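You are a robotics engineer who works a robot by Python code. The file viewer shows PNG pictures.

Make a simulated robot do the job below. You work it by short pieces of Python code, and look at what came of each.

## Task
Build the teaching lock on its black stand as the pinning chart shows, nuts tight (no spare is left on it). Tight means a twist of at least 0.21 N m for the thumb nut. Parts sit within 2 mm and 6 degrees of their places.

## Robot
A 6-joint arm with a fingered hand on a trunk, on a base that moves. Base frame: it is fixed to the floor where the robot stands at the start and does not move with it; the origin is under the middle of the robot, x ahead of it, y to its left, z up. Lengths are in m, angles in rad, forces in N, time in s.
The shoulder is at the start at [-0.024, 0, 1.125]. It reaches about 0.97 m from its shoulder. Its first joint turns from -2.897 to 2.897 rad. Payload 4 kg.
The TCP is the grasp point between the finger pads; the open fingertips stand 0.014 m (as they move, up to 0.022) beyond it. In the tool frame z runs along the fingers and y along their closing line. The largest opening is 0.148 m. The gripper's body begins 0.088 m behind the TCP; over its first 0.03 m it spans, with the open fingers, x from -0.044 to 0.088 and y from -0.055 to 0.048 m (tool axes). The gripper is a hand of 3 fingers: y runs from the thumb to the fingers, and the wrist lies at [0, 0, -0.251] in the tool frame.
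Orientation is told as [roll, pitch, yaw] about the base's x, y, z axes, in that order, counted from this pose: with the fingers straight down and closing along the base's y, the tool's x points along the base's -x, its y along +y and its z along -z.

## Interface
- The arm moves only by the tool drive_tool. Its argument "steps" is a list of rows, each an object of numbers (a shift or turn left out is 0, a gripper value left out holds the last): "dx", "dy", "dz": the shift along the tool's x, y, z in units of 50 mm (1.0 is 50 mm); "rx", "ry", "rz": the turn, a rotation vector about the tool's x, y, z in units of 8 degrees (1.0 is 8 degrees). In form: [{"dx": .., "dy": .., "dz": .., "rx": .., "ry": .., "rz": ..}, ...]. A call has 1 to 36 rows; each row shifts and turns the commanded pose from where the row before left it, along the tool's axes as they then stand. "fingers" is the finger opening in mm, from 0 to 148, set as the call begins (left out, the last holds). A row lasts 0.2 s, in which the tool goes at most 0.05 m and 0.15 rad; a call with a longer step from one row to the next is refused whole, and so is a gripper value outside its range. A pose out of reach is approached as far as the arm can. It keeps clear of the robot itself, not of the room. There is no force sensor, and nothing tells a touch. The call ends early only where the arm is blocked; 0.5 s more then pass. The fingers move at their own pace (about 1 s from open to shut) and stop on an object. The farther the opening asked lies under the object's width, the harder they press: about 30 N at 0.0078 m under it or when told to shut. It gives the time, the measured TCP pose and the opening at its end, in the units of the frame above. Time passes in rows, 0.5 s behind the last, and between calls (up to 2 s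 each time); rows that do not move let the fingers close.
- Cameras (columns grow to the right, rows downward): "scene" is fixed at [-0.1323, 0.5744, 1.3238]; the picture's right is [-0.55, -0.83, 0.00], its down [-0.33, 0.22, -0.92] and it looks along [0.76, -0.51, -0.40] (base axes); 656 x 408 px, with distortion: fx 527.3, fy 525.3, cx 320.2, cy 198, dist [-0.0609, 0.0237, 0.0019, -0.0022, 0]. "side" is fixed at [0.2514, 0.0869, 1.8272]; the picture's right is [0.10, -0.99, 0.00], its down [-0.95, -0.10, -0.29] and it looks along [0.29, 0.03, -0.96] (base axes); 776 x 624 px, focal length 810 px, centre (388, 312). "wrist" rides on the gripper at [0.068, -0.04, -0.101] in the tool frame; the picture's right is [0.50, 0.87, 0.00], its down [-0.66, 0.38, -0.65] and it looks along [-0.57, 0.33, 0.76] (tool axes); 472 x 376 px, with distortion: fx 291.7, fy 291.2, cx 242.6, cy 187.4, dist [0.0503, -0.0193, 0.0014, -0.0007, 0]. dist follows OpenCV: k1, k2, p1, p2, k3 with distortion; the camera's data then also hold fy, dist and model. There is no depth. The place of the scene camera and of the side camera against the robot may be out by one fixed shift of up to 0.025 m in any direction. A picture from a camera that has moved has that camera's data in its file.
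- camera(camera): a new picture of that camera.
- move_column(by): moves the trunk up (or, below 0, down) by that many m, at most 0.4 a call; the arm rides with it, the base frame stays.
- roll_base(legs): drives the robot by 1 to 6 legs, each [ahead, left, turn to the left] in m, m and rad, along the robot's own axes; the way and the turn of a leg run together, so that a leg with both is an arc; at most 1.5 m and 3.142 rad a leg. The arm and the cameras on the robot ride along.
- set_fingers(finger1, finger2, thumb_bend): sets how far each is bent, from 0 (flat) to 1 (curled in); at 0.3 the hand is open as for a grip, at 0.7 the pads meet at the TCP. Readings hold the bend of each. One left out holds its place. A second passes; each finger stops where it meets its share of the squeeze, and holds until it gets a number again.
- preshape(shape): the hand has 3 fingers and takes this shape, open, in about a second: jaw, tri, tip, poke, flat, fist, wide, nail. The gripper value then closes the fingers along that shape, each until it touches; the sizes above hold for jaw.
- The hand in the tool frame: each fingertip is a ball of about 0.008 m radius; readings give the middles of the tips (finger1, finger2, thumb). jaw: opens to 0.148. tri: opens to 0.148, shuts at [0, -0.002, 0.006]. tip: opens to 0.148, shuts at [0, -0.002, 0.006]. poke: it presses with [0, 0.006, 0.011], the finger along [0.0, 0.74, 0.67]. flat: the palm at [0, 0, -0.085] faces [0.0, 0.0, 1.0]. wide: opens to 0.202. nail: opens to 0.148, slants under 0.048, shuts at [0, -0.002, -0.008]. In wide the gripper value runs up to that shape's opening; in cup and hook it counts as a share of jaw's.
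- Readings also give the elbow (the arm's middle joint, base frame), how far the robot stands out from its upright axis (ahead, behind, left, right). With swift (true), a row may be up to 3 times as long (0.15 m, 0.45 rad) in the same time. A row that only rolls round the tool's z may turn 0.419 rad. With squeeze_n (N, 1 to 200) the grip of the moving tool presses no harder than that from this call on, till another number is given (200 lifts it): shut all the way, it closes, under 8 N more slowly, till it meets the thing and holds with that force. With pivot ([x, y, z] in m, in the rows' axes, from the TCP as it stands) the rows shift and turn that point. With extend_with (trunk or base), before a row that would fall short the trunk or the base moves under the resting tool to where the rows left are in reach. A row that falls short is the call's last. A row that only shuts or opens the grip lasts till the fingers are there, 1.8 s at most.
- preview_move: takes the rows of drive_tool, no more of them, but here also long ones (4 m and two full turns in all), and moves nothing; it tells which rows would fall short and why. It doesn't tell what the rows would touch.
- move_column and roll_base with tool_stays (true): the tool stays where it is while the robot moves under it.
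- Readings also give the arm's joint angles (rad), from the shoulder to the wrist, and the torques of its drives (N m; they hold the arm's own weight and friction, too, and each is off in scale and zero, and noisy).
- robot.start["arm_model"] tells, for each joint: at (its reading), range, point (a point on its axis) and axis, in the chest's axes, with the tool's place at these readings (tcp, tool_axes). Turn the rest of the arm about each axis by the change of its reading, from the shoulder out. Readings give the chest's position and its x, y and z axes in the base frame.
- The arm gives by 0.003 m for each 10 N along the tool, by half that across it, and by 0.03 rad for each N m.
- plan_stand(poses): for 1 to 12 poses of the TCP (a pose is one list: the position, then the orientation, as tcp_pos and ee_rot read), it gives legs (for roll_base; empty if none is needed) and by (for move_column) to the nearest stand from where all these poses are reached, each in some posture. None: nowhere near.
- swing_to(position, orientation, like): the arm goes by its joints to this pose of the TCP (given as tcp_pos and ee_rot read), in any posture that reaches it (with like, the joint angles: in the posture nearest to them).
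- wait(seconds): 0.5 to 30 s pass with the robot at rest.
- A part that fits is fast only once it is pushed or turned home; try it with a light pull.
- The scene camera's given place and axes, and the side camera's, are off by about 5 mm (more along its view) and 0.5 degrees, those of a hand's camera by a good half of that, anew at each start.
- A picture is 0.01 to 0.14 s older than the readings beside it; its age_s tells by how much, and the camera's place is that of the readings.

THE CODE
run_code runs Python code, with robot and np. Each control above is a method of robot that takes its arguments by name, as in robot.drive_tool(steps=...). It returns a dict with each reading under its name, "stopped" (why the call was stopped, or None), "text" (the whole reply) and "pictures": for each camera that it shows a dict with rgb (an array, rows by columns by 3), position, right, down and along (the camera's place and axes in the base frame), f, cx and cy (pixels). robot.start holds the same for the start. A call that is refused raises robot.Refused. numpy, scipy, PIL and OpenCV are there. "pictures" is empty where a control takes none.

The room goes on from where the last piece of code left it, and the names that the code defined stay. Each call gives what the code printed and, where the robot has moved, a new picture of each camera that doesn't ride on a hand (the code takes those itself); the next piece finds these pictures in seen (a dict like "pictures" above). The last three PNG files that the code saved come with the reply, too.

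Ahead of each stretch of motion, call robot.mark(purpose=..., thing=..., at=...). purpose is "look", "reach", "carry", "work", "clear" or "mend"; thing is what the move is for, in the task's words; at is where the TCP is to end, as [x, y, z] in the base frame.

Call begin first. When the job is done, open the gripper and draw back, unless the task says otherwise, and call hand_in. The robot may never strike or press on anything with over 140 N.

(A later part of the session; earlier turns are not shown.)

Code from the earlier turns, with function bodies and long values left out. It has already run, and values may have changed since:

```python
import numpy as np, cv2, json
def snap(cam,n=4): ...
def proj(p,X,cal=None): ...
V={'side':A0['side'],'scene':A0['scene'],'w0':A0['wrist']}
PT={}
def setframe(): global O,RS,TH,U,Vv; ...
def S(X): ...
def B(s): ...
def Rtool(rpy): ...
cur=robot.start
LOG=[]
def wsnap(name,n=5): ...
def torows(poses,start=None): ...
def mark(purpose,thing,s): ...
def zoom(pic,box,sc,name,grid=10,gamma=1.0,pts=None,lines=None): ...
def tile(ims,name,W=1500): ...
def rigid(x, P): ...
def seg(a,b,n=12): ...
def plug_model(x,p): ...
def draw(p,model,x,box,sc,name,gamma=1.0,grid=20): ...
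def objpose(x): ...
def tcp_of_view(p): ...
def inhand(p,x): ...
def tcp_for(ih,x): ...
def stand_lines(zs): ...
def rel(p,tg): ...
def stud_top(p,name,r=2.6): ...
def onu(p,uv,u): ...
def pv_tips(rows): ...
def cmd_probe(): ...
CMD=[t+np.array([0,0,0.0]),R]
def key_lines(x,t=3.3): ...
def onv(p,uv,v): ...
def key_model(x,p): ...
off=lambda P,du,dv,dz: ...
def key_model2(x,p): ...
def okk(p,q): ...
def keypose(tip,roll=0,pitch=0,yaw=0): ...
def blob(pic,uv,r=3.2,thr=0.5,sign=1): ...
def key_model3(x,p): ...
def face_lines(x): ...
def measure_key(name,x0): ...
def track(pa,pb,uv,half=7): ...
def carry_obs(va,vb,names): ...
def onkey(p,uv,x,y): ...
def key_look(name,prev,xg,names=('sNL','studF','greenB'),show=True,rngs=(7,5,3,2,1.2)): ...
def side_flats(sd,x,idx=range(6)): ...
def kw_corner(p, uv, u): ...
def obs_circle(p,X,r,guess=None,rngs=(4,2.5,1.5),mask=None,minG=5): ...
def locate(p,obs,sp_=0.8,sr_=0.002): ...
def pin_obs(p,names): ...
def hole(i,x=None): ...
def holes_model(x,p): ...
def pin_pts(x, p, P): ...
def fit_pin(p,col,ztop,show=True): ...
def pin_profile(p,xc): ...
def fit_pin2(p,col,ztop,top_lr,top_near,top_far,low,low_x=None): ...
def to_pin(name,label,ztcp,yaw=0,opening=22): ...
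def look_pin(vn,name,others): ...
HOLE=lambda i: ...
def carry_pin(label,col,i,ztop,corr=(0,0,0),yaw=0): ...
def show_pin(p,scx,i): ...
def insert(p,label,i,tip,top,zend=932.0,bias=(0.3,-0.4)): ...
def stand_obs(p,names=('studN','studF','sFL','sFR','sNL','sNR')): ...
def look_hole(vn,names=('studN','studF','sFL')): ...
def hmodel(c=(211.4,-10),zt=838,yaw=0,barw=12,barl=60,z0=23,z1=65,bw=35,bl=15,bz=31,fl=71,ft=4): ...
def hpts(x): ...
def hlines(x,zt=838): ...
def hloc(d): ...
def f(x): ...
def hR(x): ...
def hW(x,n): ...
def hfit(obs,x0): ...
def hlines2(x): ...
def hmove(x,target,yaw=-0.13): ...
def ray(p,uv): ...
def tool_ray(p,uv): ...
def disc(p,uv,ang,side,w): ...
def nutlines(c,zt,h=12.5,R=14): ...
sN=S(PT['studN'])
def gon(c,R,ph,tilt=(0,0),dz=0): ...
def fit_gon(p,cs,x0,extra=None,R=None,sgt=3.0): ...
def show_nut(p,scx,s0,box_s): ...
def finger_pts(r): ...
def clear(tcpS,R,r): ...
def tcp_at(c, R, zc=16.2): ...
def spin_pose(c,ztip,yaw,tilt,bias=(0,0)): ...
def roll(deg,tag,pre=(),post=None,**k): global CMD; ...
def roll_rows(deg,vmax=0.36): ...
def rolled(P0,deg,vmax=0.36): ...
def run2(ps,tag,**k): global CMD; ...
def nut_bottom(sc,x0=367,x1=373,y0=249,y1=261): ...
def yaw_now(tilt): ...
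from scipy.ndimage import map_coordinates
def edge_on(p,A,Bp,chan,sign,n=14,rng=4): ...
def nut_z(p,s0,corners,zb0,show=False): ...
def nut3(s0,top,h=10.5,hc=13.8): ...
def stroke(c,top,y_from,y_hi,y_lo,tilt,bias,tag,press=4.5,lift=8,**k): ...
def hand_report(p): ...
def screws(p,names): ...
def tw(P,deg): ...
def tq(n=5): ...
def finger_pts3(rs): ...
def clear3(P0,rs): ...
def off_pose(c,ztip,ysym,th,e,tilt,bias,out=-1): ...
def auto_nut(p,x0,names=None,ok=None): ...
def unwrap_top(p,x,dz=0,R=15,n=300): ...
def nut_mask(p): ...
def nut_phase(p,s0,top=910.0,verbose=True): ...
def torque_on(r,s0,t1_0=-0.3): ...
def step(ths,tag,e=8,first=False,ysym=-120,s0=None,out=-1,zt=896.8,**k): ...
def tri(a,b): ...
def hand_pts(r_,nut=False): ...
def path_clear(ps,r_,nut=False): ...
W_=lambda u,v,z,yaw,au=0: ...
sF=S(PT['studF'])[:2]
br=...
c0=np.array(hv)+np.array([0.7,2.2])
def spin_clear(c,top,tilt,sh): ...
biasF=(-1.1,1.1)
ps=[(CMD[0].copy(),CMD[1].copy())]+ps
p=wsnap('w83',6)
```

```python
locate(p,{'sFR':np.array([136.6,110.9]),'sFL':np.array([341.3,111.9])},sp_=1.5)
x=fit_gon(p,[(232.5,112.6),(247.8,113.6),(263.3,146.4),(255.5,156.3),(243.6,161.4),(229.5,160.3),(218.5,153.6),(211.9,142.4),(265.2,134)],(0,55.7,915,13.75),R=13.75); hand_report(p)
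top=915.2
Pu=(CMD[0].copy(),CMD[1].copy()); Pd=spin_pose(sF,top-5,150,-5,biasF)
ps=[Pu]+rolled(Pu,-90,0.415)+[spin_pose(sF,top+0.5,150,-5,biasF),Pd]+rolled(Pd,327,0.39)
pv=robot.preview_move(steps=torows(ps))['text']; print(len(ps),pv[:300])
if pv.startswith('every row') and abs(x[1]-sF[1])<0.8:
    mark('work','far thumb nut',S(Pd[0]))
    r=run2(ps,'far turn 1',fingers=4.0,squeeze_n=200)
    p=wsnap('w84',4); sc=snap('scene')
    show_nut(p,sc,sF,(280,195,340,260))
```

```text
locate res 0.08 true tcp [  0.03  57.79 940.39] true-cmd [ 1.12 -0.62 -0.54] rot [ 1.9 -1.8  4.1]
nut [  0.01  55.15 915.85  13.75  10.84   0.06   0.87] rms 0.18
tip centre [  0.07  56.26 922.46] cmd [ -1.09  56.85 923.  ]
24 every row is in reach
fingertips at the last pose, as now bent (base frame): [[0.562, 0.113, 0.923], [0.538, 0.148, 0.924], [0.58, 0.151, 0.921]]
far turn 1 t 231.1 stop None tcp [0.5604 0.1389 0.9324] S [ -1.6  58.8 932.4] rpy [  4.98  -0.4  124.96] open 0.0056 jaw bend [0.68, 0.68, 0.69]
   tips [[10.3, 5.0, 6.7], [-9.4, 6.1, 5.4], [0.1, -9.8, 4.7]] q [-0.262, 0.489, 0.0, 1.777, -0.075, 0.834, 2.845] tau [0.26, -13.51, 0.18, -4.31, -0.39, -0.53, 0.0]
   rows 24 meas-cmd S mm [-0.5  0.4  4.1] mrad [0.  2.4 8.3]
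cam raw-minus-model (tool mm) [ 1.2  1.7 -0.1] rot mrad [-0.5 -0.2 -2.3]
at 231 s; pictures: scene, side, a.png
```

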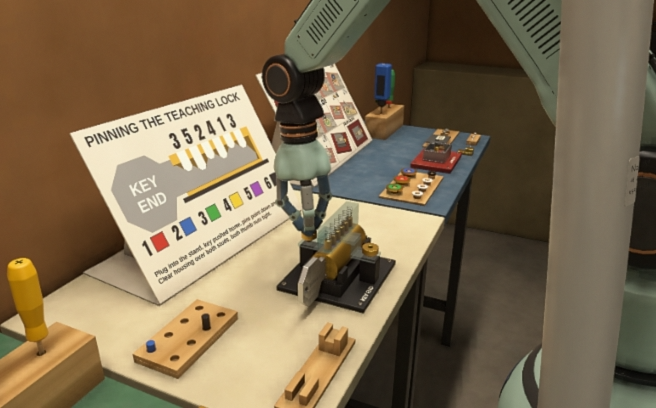

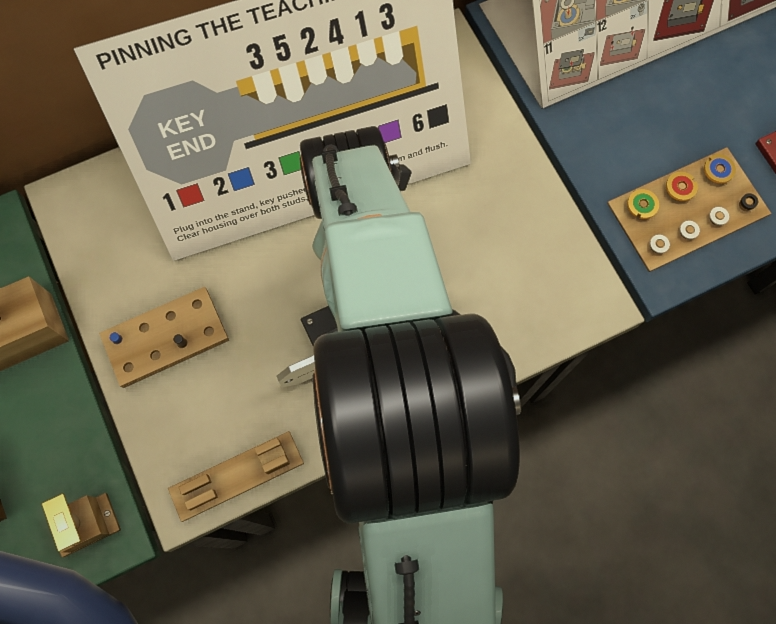

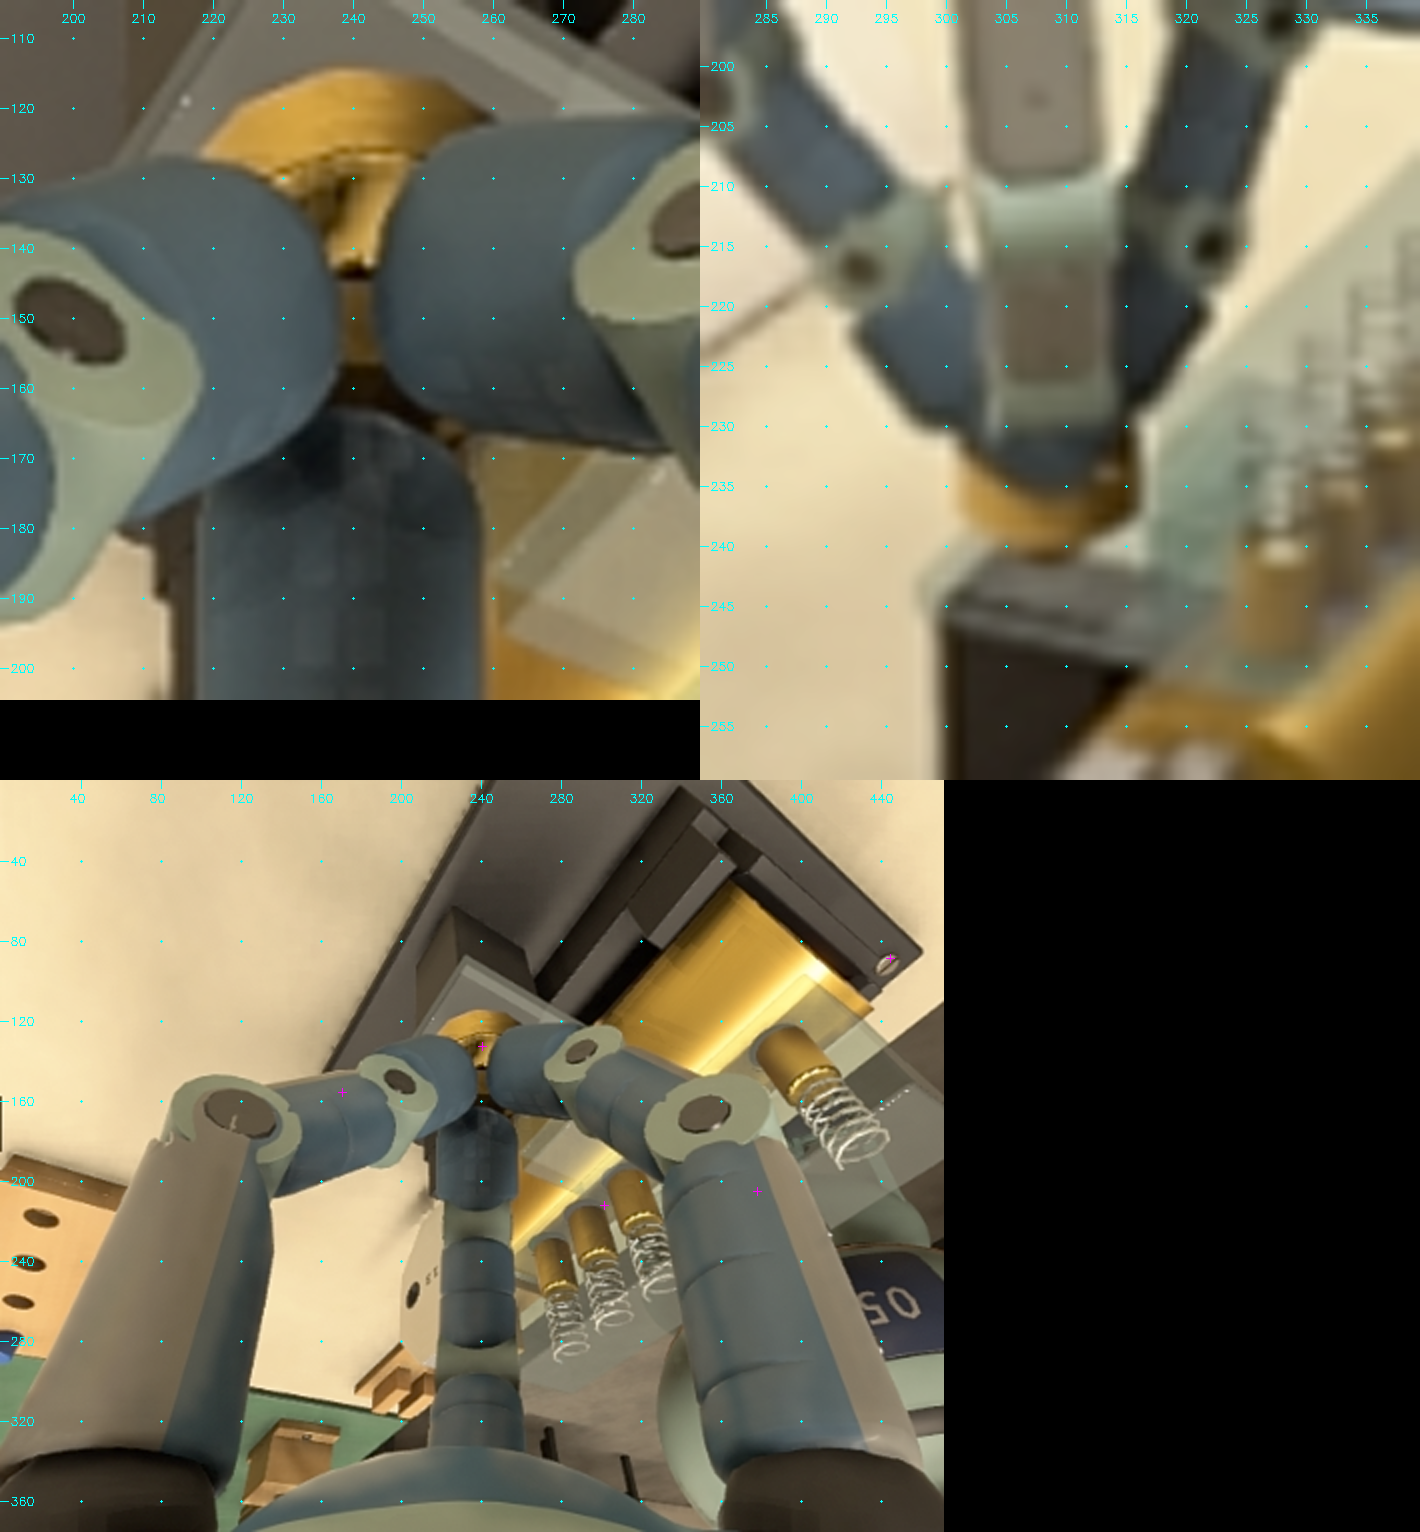

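```python
V['sc_f1']=sc=snap('scene',8); p=wsnap('w84',8)
fl=[np.array([[15.75,34.7,z],[15.75,70.7,z],[-15.75,70.7,z]]) for z in (890.2,895.2)]
tile([zoom(p,(195,70,285,150),11,None,gamma=0.7,grid=5,lines=fl),zoom(p,(425,75,465,110),12,None,grid=5,pts=proj(p,PT['sNR']))],'a.png',W=1600)
print(nut_bottom(sc,304,309,233,245))
```

```text
cam raw-minus-model (tool mm) [ 1.2  1.7 -0.1] rot mrad [-0.5 -0.2 -2.3]
240.5965073529412
at 231 s; pictures: a.png
```

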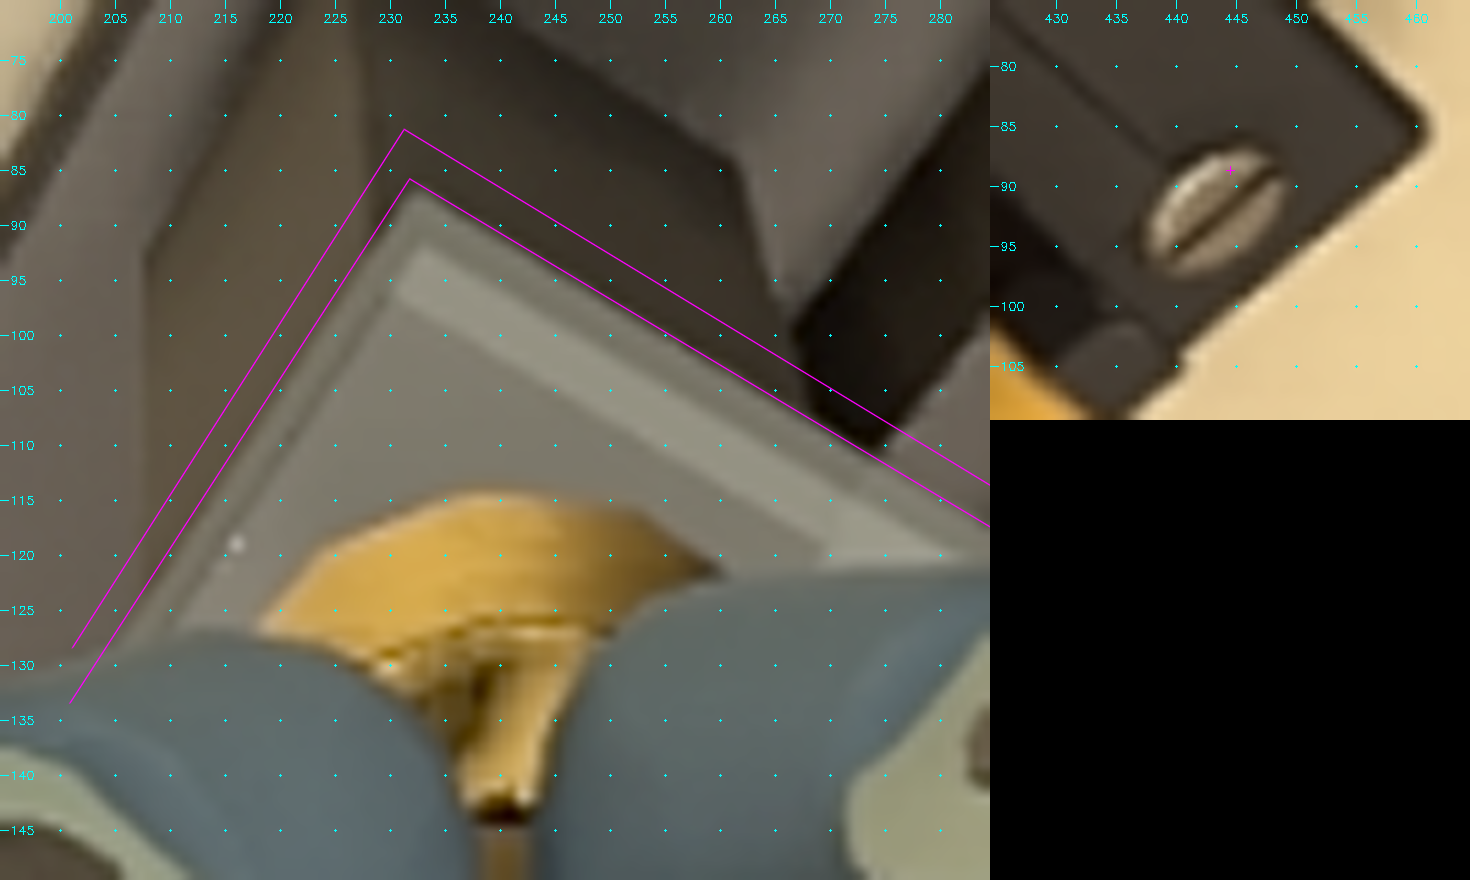

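```python
def far_meas(name):
    p=wsnap(name,6); sc=snap('scene',6); V['sc_'+name]=sc
    im=p['rgb'].astype(float); lum=im.mean(2); g=(im[...,0]-im[...,2])/(im.sum(2)+20)
    ys=np.arange(70,135,0.1)
    best=[]
    for x_ in np.arange(226,242,0.5):
        v=map_coordinates(lum,[ys,np.full(len(ys),x_)],order=1); d=v[15:]-v[:-15]; k=np.argmax(d[:330]); best.append((x_,ys[k]+0.75))
    best=np.array(best); k=best[:,1].argmin()
    ye=[]
    for x_ in np.arange(228,252):
        v=map_coordinates(g,[ys,np.full(len(ys),x_)],order=1); ye.append(ys[300:][np.argmax(v[300:]>0.16)])
    print(name,'flange corner',best[k],'nut edge %.2f'%np.mean(ye),'gap %.2f'%(np.mean(ye)-best[k,1]),'scene bottom %.2f'%nut_bottom(sc,304,309,233,246))
    return p,sc
p0,sc0=far_meas('w84')
mark('work','far thumb nut',S(spin_pose(sF,909.3,150,-6,biasF)[0]))
r=stroke(sF,914.3,-177,150,-177,-6,biasF,'far turn 2',press=5,lift=7)
p,sc=far_meas('w85')
tile([zoom(p0,(195,70,285,150),8,None,gamma=0.7,grid=5),zoom(p,(195,70,285,150),8,None,gamma=0.7,grid=5),zoom(sc0,(290,215,330,255),16,None,gamma=0.8,grid=5),zoom(sc,(290,215,330,255),16,None,gamma=0.8,grid=5)],'a.png',W=1500)
```

```text
cam raw-minus-model (tool mm) [ 1.2  1.7 -0.1] rot mrad [-0.5 -0.2 -2.3]
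w84 flange corner [232.    87.25] nut edge 114.77 gap 27.52 scene bottom 240.69
far turn 2 t 238.6 stop None tcp [0.5626 0.1394 0.9312] S [ -0.9  60.9 931.2] rpy [  5.5   -0.4  125.08] open 0.0037 jaw bend [0.68, 0.68, 0.69]
   tips [[9.9, 6.0, 6.0], [-11.0, 4.5, 6.4], [-0.1, -7.5, 5.5]] q [-0.265, 0.496, 0.0, 1.765, -0.082, 0.848, 2.85] tau [-1.22, -13.22, 0.15, -2.55, 0.01, 0.15, 0.05]
   rows 35 meas-cmd S mm [0.2 2.2 3.8] mrad [ 8.5  2.  10.4]
cam raw-minus-model (tool mm) [ 0.5  1.4 -1.3] rot mrad [2.3 0.4 1.9]
w85 flange corner [232.5   89.75] nut edge 116.09 gap 26.34 scene bottom 241.45
at 239 s; pictures: scene, side, a.png
```

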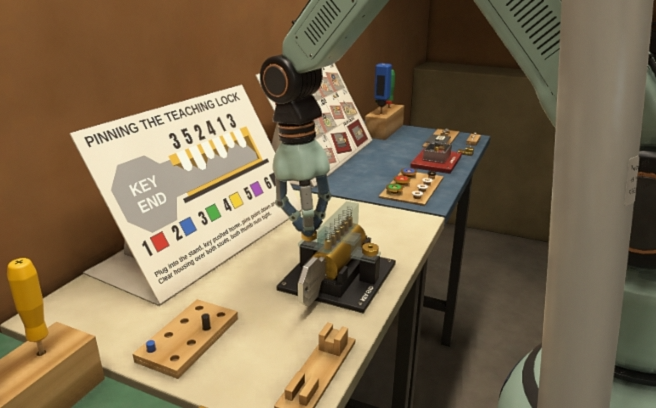

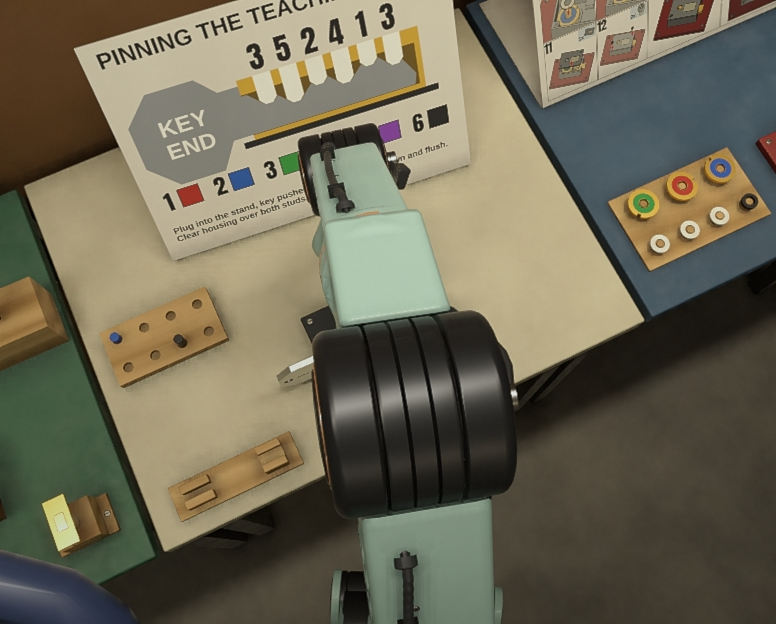

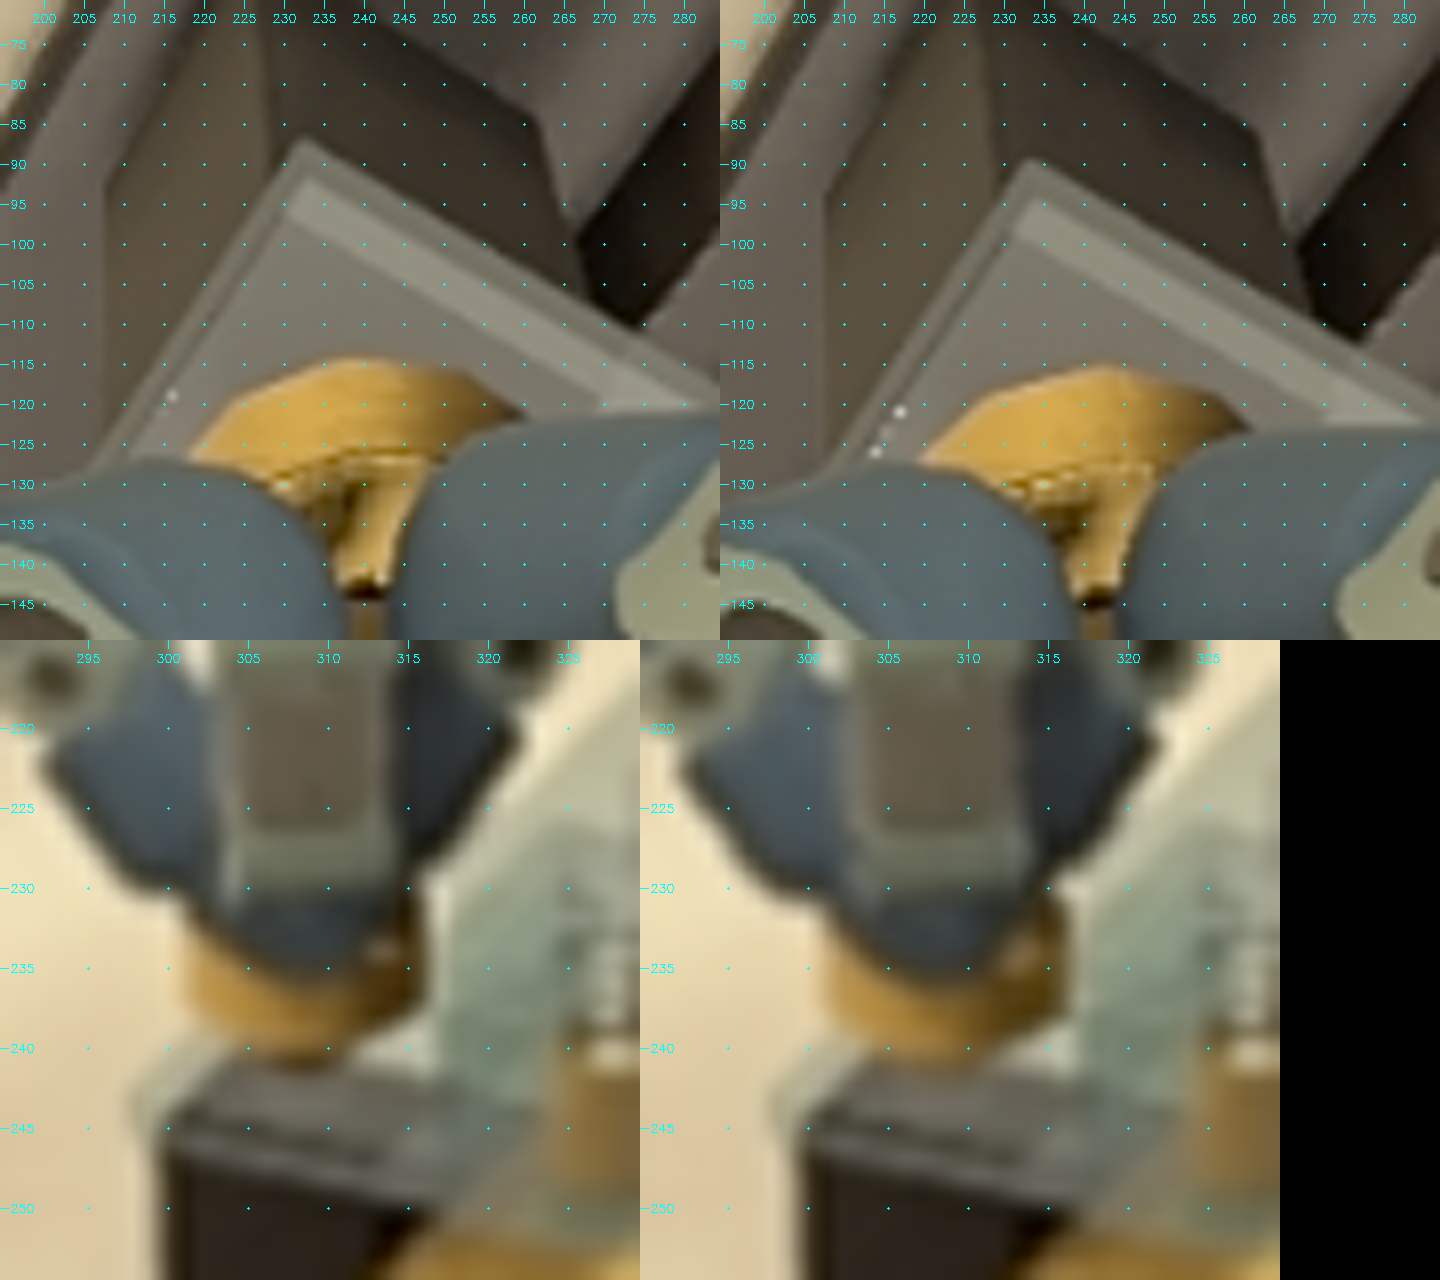

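```python
mark('work','far thumb nut',S(spin_pose(sF,907.2,150,-8,biasF)[0]))
r=stroke(sF,913.3,-177,150,-177,-7,biasF,'far turn 3',press=5,lift=7)
p0,sc0=far_meas('w86')
tips=np.array(r['fingertips'])*1000
if r['stopped'] is None and np.abs(tips[:,:2].mean(0)).max()<2.5:
    r=stroke(sF,912.2,-177,150,-177,-8,biasF,'far turn 4',press=5,lift=7)
    p,sc=far_meas('w87')
tile([zoom(p0,(195,70,285,150),8,None,gamma=0.7,grid=5),zoom(p,(195,70,285,150),8,None,gamma=0.7,grid=5),zoom(sc0,(290,215,330,255),16,None,gamma=0.8,grid=5),zoom(sc,(290,215,330,255),16,None,gamma=0.8,grid=5)],'a.png',W=1500)
```

```text
far turn 3 t 246.1 stop None tcp [0.5618 0.1389 0.9306] S [ -0.9  60.  930.6] rpy [  6.7   -0.29 124.9 ] open 0.0038 jaw bend [0.68, 0.67, 0.69]
   tips [[10.5, 6.1, 6.8], [-11.3, 6.4, 7.0], [0.2, -9.3, 5.8]] q [-0.267, 0.508, 0.0, 1.747, -0.091, 0.874, 2.861] tau [0.48, -12.11, -0.13, -3.87, -0.49, -0.78, 0.03]
   rows 35 meas-cmd S mm [0.2 0.9 4.2] mrad [ 5.1 -1.1  7.5]
cam raw-minus-model (tool mm) [-0.6  2.1 -1.6] rot mrad [ 1.2  2.3 -0.6]
w86 flange corner [230.    88.75] nut edge 114.47 gap 25.72 scene bottom 241.89
far turn 4 t 253.6 stop None tcp [0.5622 0.1383 0.9305] S [ -0.2  60.  930.5] rpy [  7.79  -0.4  124.96] open 0.0041 jaw bend [0.68, 0.68, 0.69]
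   tips [[8.5, 6.0, 6.8], [-8.5, 4.8, 6.9], [0.1, -9.3, 5.1]] q [-0.271, 0.52, 0.0, 1.73, -0.096, 0.897, 2.866] tau [-0.37, -14.5, 0.06, -3.69, 0.07, -0.53, -0.02]
   rows 35 meas-cmd S mm [0.9 0.7 5.3] mrad [ 3.4 -0.1  8.6]
cam raw-minus-model (tool mm) [-0.   2.2  0.8] rot mrad [ 2.1  0.7 -0.4]
w87 flange corner [229.    90.25] nut edge 115.08 gap 24.83 scene bottom 242.24
at 254 s; pictures: scene, side, a.png
```

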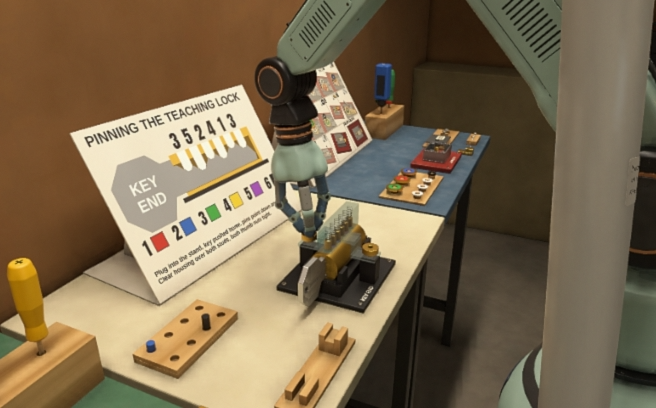

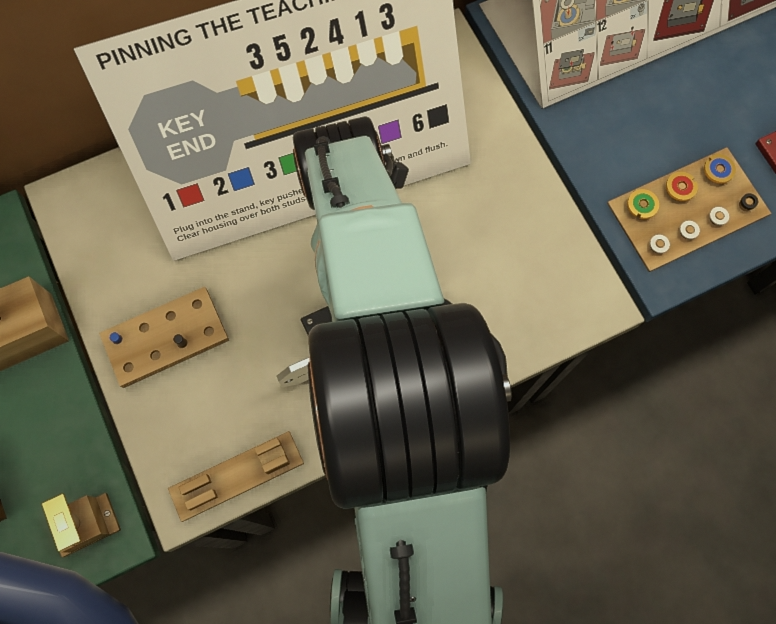

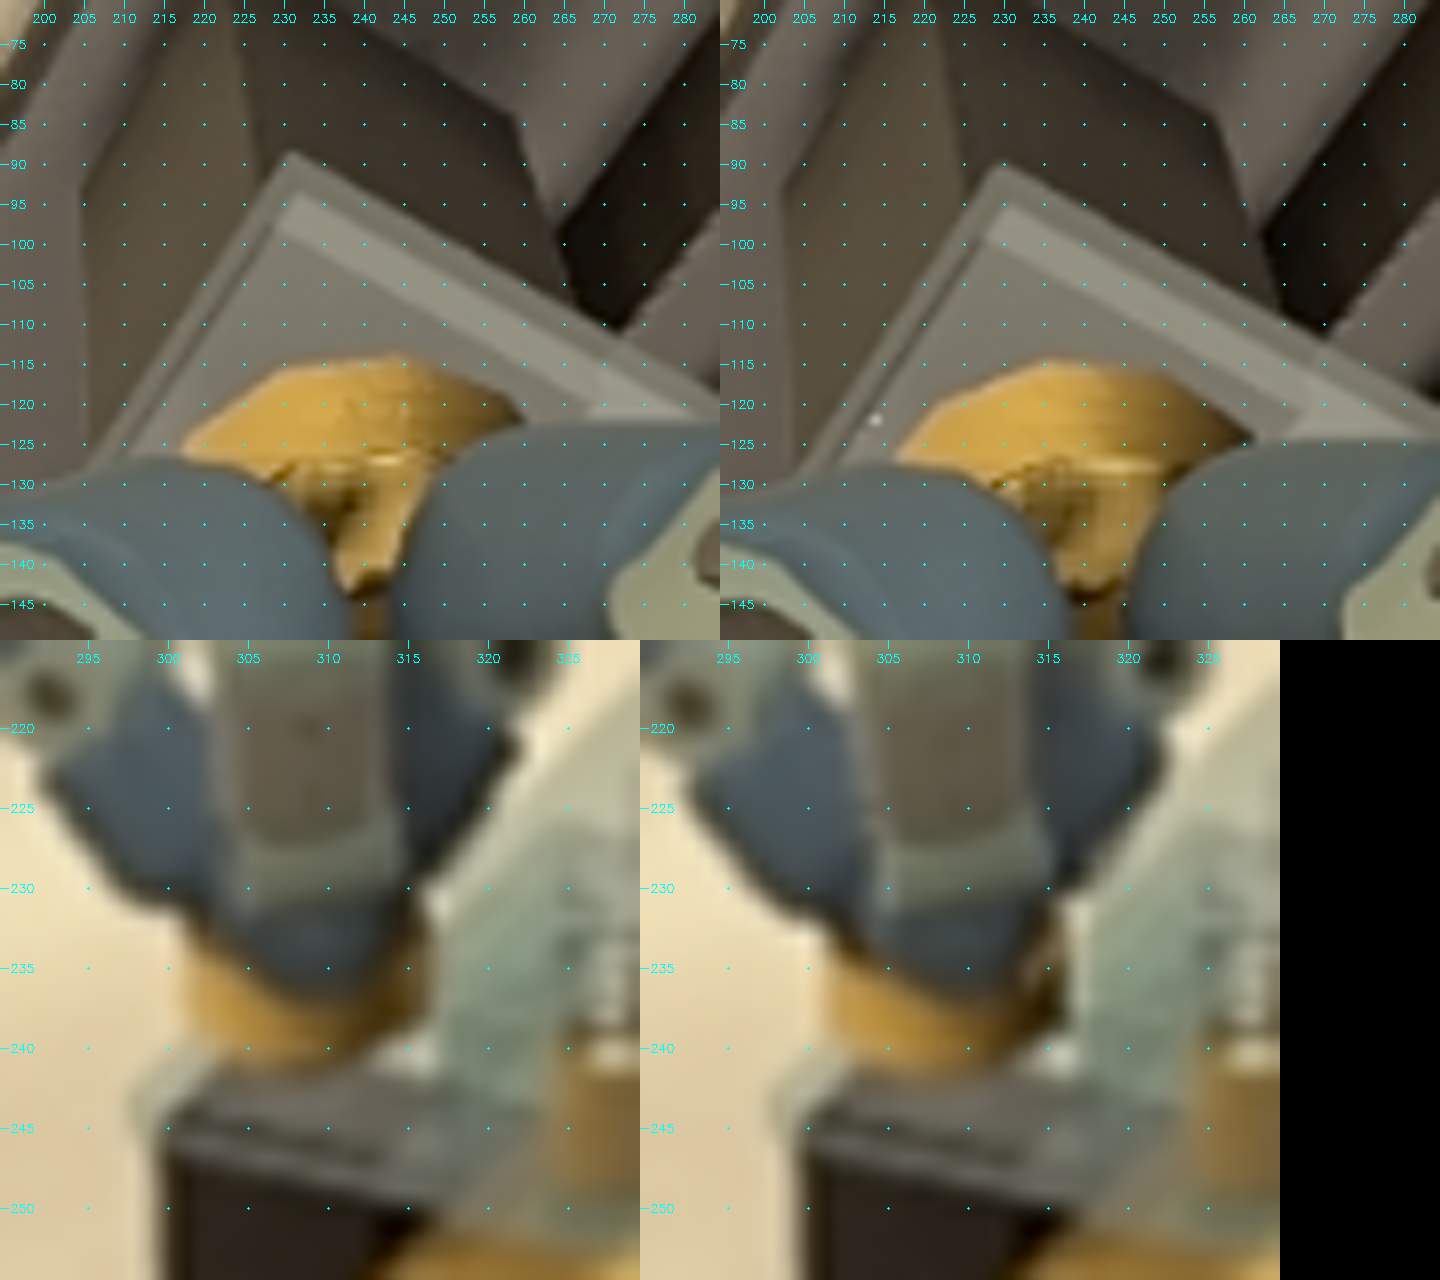

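```python
p0,sc0=p,sc
mark('work','far thumb nut',S(spin_pose(sF,906.3,150,-8.5,biasF)[0]))
r=stroke(sF,911.3,-177,150,-177,-8.5,biasF,'far turn 5',press=5,lift=7)
p,sc=far_meas('w88')
tile([zoom(p0,(195,70,285,150),8,None,gamma=0.7,grid=5),zoom(p,(195,70,285,150),8,None,gamma=0.7,grid=5),zoom(sc0,(290,215,330,255),16,None,gamma=0.8,grid=5),zoom(sc,(290,215,330,255),16,None,gamma=0.8,grid=5)],'a.png',W=1500)
```

```text
far turn 5 t 261.1 stop None tcp [0.5636 0.1385 0.929 ] S [  0.4  61.3 929. ] rpy [  8.08  -0.63 125.13] open 0.0026 jaw bend [0.67, 0.67, 0.71]
   tips [[10.1, 7.6, 8.0], [-10.9, 5.9, 7.6], [-0.5, -8.0, 6.6]] q [-0.271, 0.525, 0.0, 1.721, -0.093, 0.906, 2.862] tau [-0.83, -12.05, -0.22, -3.12, 0.05, -0.27, 0.1]
   rows 35 meas-cmd S mm [1.5 1.8 4.7] mrad [ 7.   3.7 11.6]
cam raw-minus-model (tool mm) [-1.   1.6  0.4] rot mrad [ 0.8 -1.   1.2]
w88 flange corner [232.    90.25] nut edge 114.67 gap 24.42 scene bottom 243.16
at 261 s; pictures: scene, side, a.png
```

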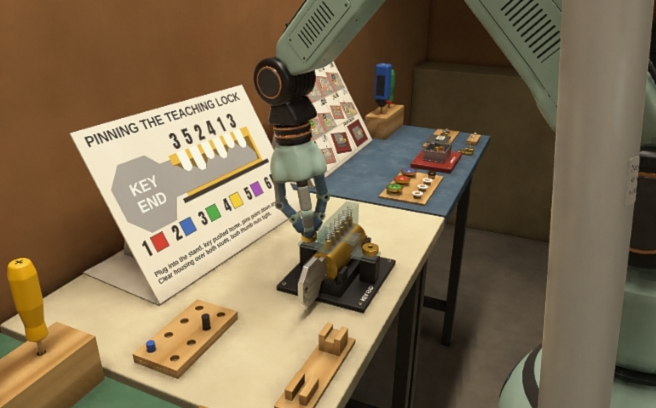

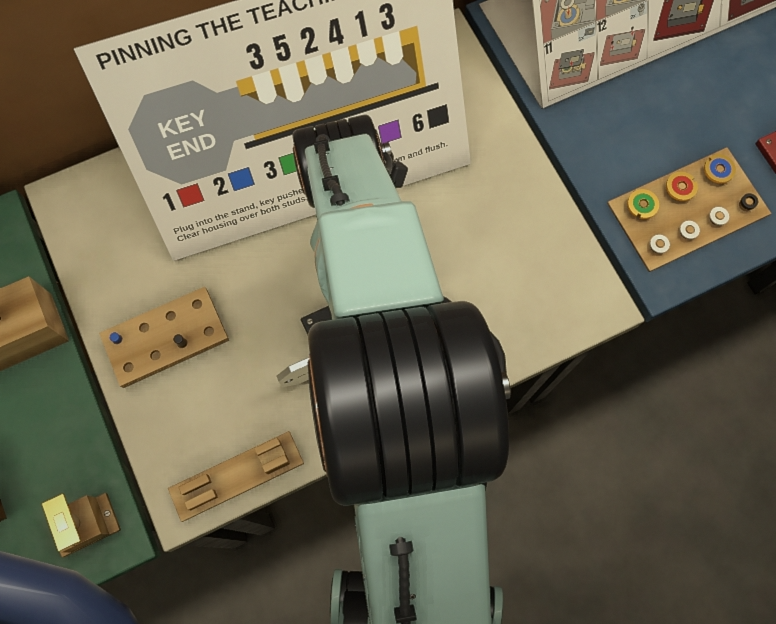

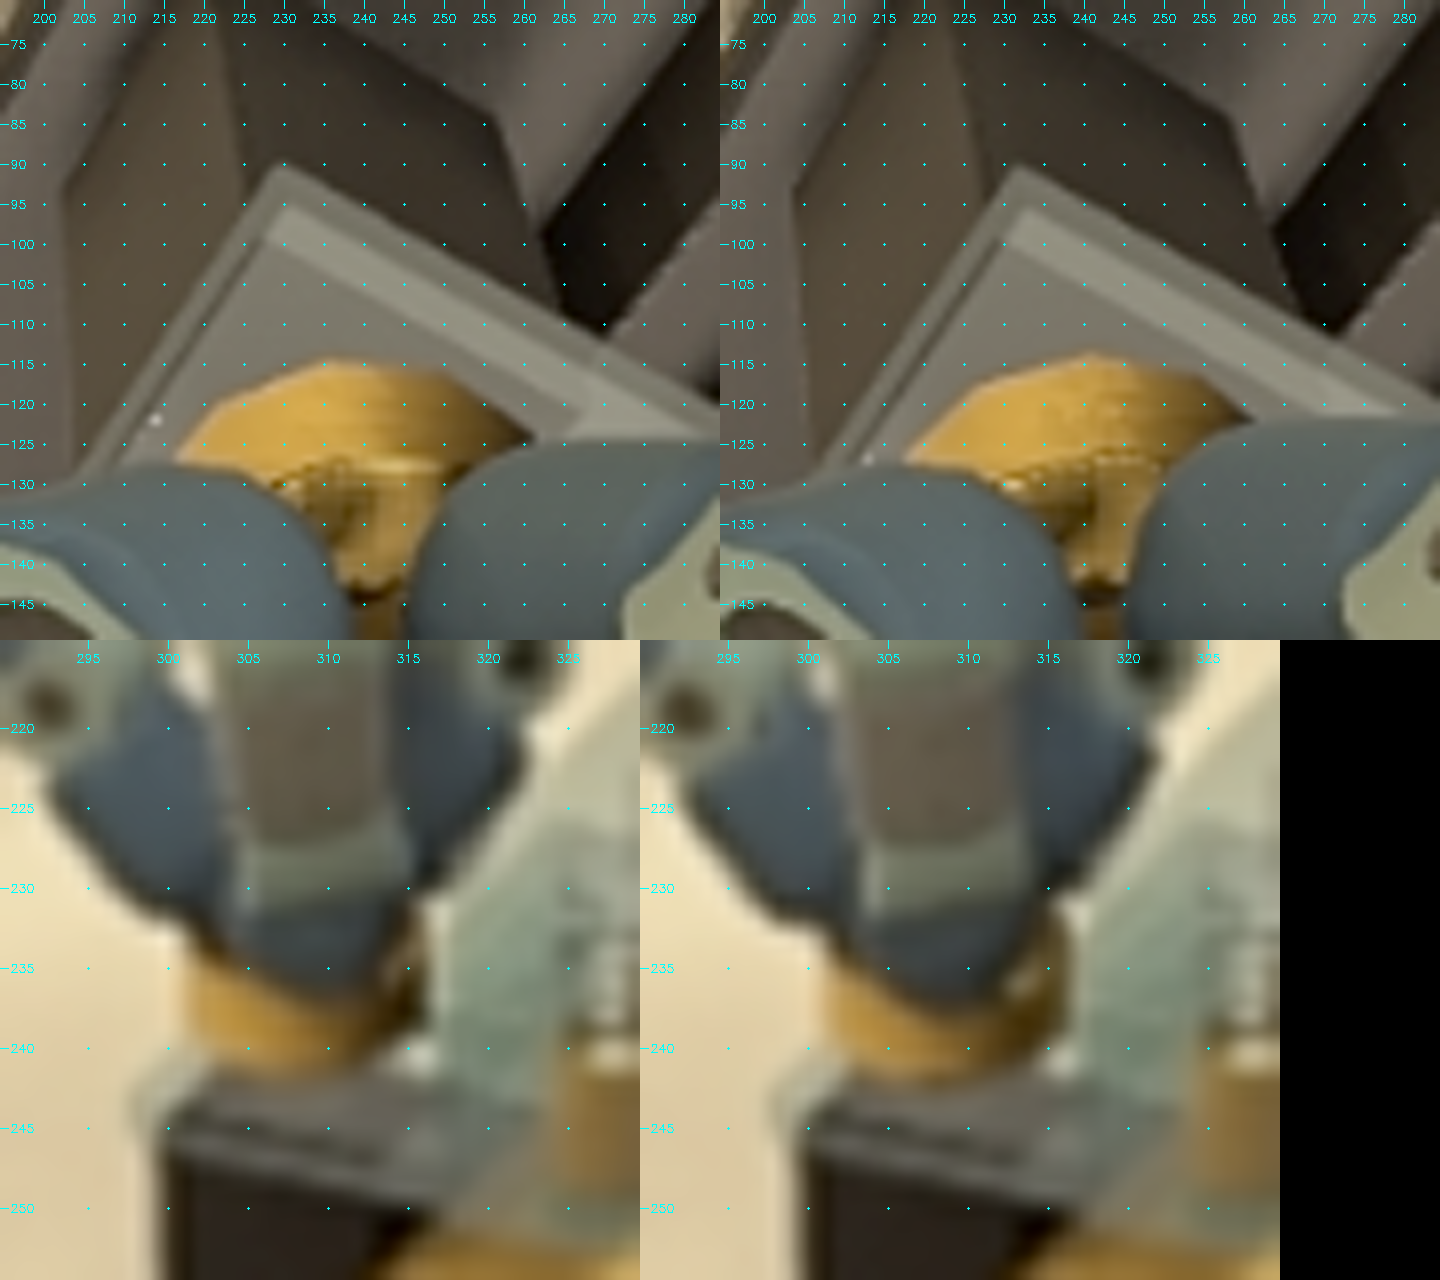

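```python
tile([zoom(V[k],(218,82,246,108),18,None,gamma=0.8,grid=2) for k in ('w84','w85','w86','w87','w88')]+[zoom(V['w88'],(425,78,453,104),18,None,gamma=0.8,grid=2)],'a.png',W=1600)
```

```text
at 261 s; pictures: a.png
```

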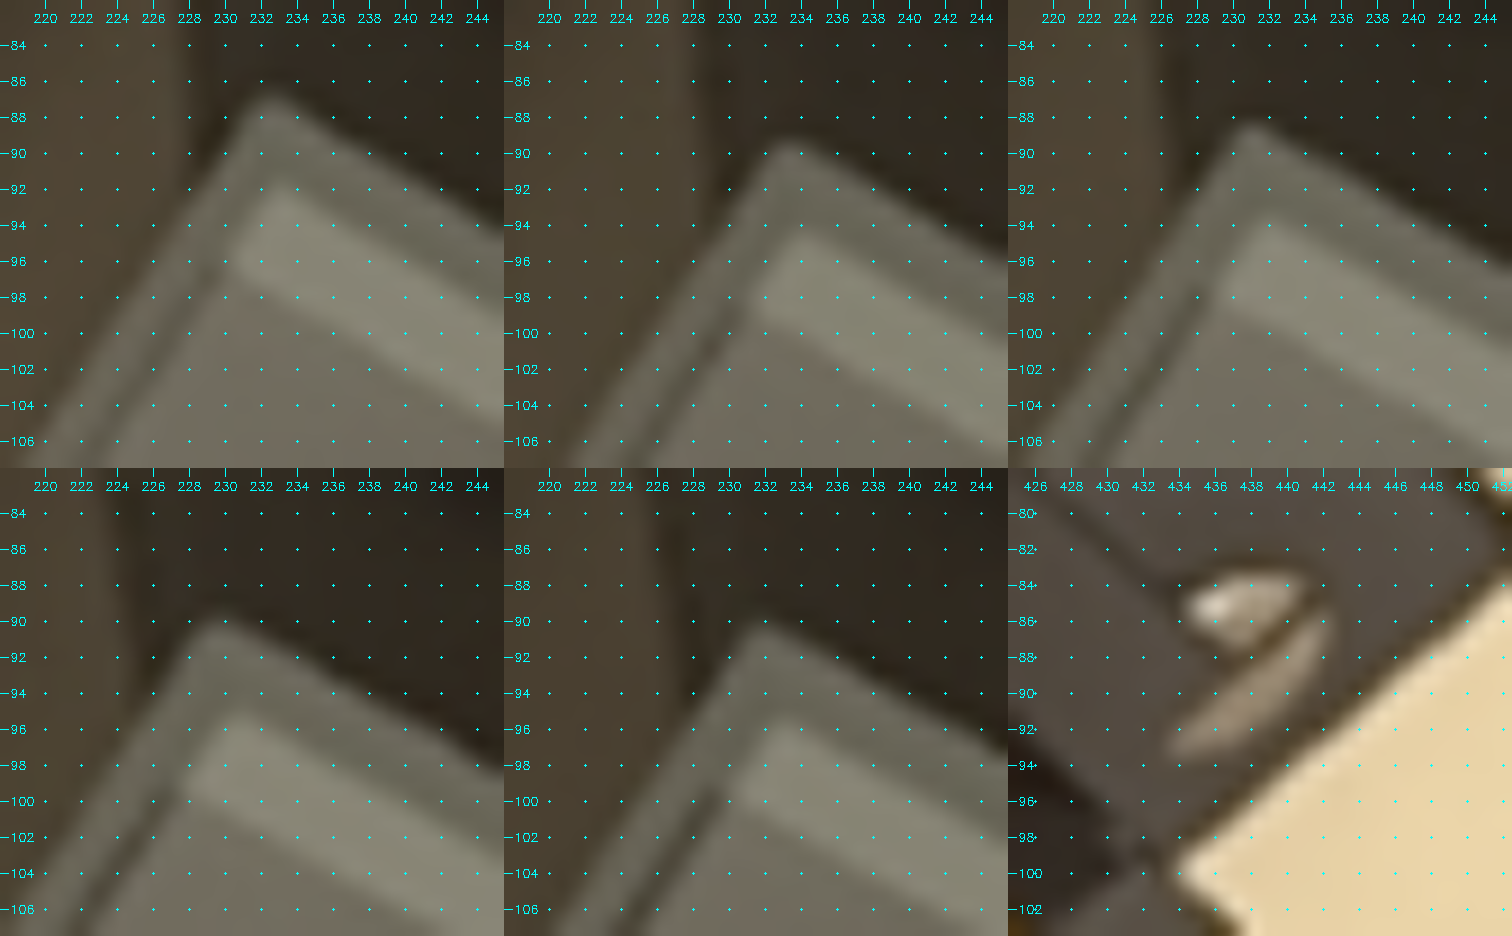

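```python
cb={'w84':(232.3,85.9),'w85':(233.0,88.3),'w86':(230.8,87.5),'w87':(229.3,89.0),'w88':(231.6,89.2)}
cp={'w84':(229.6,96.4),'w85':(230.5,98.6),'w86':(228.7,97.9),'w87':(227.2,99.4),'w88':(229.6,99.7)}
for k in cb:
    q=dict(V[k]); q.pop('d',None); nut_z(q,sF,[((15.75,70.5,890.2),cb[k])],902)
    q=dict(V[k]); q.pop('d',None); nut_z(q,sF,[((11,69.1,890.1),cp[k])],902)
sc=V['sc_w88']
for s0,nm in ((sN,'near'),(sF,'far')):
    q=proj(sc,np.array([B(s_) for s_ in gon(np.array([s0[0],s0[1],899.5]),13.5,0)])); print(nm,'lowest px of a seated nut',q[q[:,1].argmax()])
print(nut_bottom(sc),[nut_bottom(V['sc_'+k],306,310,233,246) for k in cb])
```

```text
locate res 0.02 true tcp [ -0.21  60.08 931.57] true-cmd [0.88 0.56 7.27] rot [61.3  2.5  8.3]
nut lower edge z 904.57 phase 8.9 rms 0.43 n 25
locate res 0.03 true tcp [  0.35  60.39 931.24] true-cmd [1.44 0.87 6.94] rot [61.3  2.4  8.2]
nut lower edge z 903.16 phase 10.3 rms 0.38 n 25
locate res 0.01 true tcp [  0.31  61.11 930.71] true-cmd [1.4  1.59 6.41] rot [52.1  2.1 10.3]
nut lower edge z 903.48 phase 1.4 rms 0.40 n 25
locate res 0.02 true tcp [  0.75  61.48 930.38] true-cmd [1.84 1.96 6.08] rot [52.2  2.  10.3]
nut lower edge z 902.19 phase 1.7 rms 0.39 n 25
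locate res 0.01 true tcp [  0.07  60.58 930.06] true-cmd [1.17 1.06 5.76] rot [31.3 -1.1  7.5]
nut lower edge z 902.57 phase 25.5 rms 0.38 n 25
locate res 0.02 true tcp [  0.43  61.1  929.73] true-cmd [1.52 1.58 5.43] rot [31.4 -1.2  7.5]
nut lower edge z 901.34 phase 26.3 rms 0.43 n 25
locate res 0.02 true tcp [  0.97  60.94 929.78] true-cmd [2.07 1.41 5.48] rot [12.3 -0.2  8.6]
nut lower edge z 901.68 phase 11.7 rms 0.34 n 25
locate res 0.02 true tcp [  1.36  61.45 929.43] true-cmd [2.45 1.93 5.13] rot [12.3 -0.3  8.6]
nut lower edge z 900.36 phase 10.0 rms 0.44 n 25
locate res 0.0 true tcp [  0.29  61.78 928.87] true-cmd [1.38 2.26 4.57] rot [ 7.   3.7 11.7]
nut lower edge z 900.81 phase 2.9 rms 0.32 n 25
locate res 0.01 true tcp [  0.65  62.4  928.5 ] true-cmd [1.74 2.88 4.2 ] rot [ 7.1  3.6 11.7]
nut lower edge z 899.50 phase 4.7 rms 0.47 n 25
near lowest px of a seated nut [371.0189 256.4753]
far lowest px of a seated nut [309.4739 242.6857]
255.3948275862069 [np.float64(241.31428571428572), np.float64(241.9934210526316), np.float64(242.76650943396226), np.float64(242.88362068965517), np.float64(243.90686274509804)]
at 261 s; pictures: none, as the robot has not moved
```

```python
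mark('work','far thumb nut',S(spin_pose(sF,905.6,150,-8.5,biasF)[0]))
r=stroke(sF,910.5,-177,150,-46,-8.5,biasF,'far turn 6',press=4.9,lift=7)
p=wsnap('w89',6); sc=snap('scene',6); V['sc_w89']=sc
print([round(nut_bottom(V['sc_'+k],306,310,233,246),2) for k in ('w87','w88','w89')])
tile([zoom(p,(195,70,285,150),8,None,gamma=0.7,grid=5),zoom(sc,(290,215,330,255),16,None,gamma=0.8,grid=5),zoom(p,(0,0,472,376),2,None,grid=40,gamma=0.8)],'a.png',W=1500)
```

```text
far turn 6 t 267.4 stop None tcp [0.561  0.1404 0.928 ] S [ -2.6  60.1 928. ] rpy [  -5.96   -5.56 -103.59] open 0.0025 jaw bend [0.7, 0.7, 0.69]
   tips [[7.5, 1.5, 5.4], [-7.4, 4.5, 6.6], [0.9, -9.1, 6.3]] q [-0.272, 0.529, 0.0, 1.721, -0.089, 0.904, 0.574] tau [2.05, -13.89, 0.06, -3.7, -1.06, -0.43, 0.0]
   rows 29 meas-cmd S mm [-1.5  0.6  4.4] mrad [ 6.4  7.1 10.4]
cam raw-minus-model (tool mm) [ 1.6 -0.6 -0.3] rot mrad [-0.3  1.7  1.4]
[np.float64(242.88), np.float64(243.91), np.float64(243.53)]
at 267 s; pictures: scene, side, a.png
```

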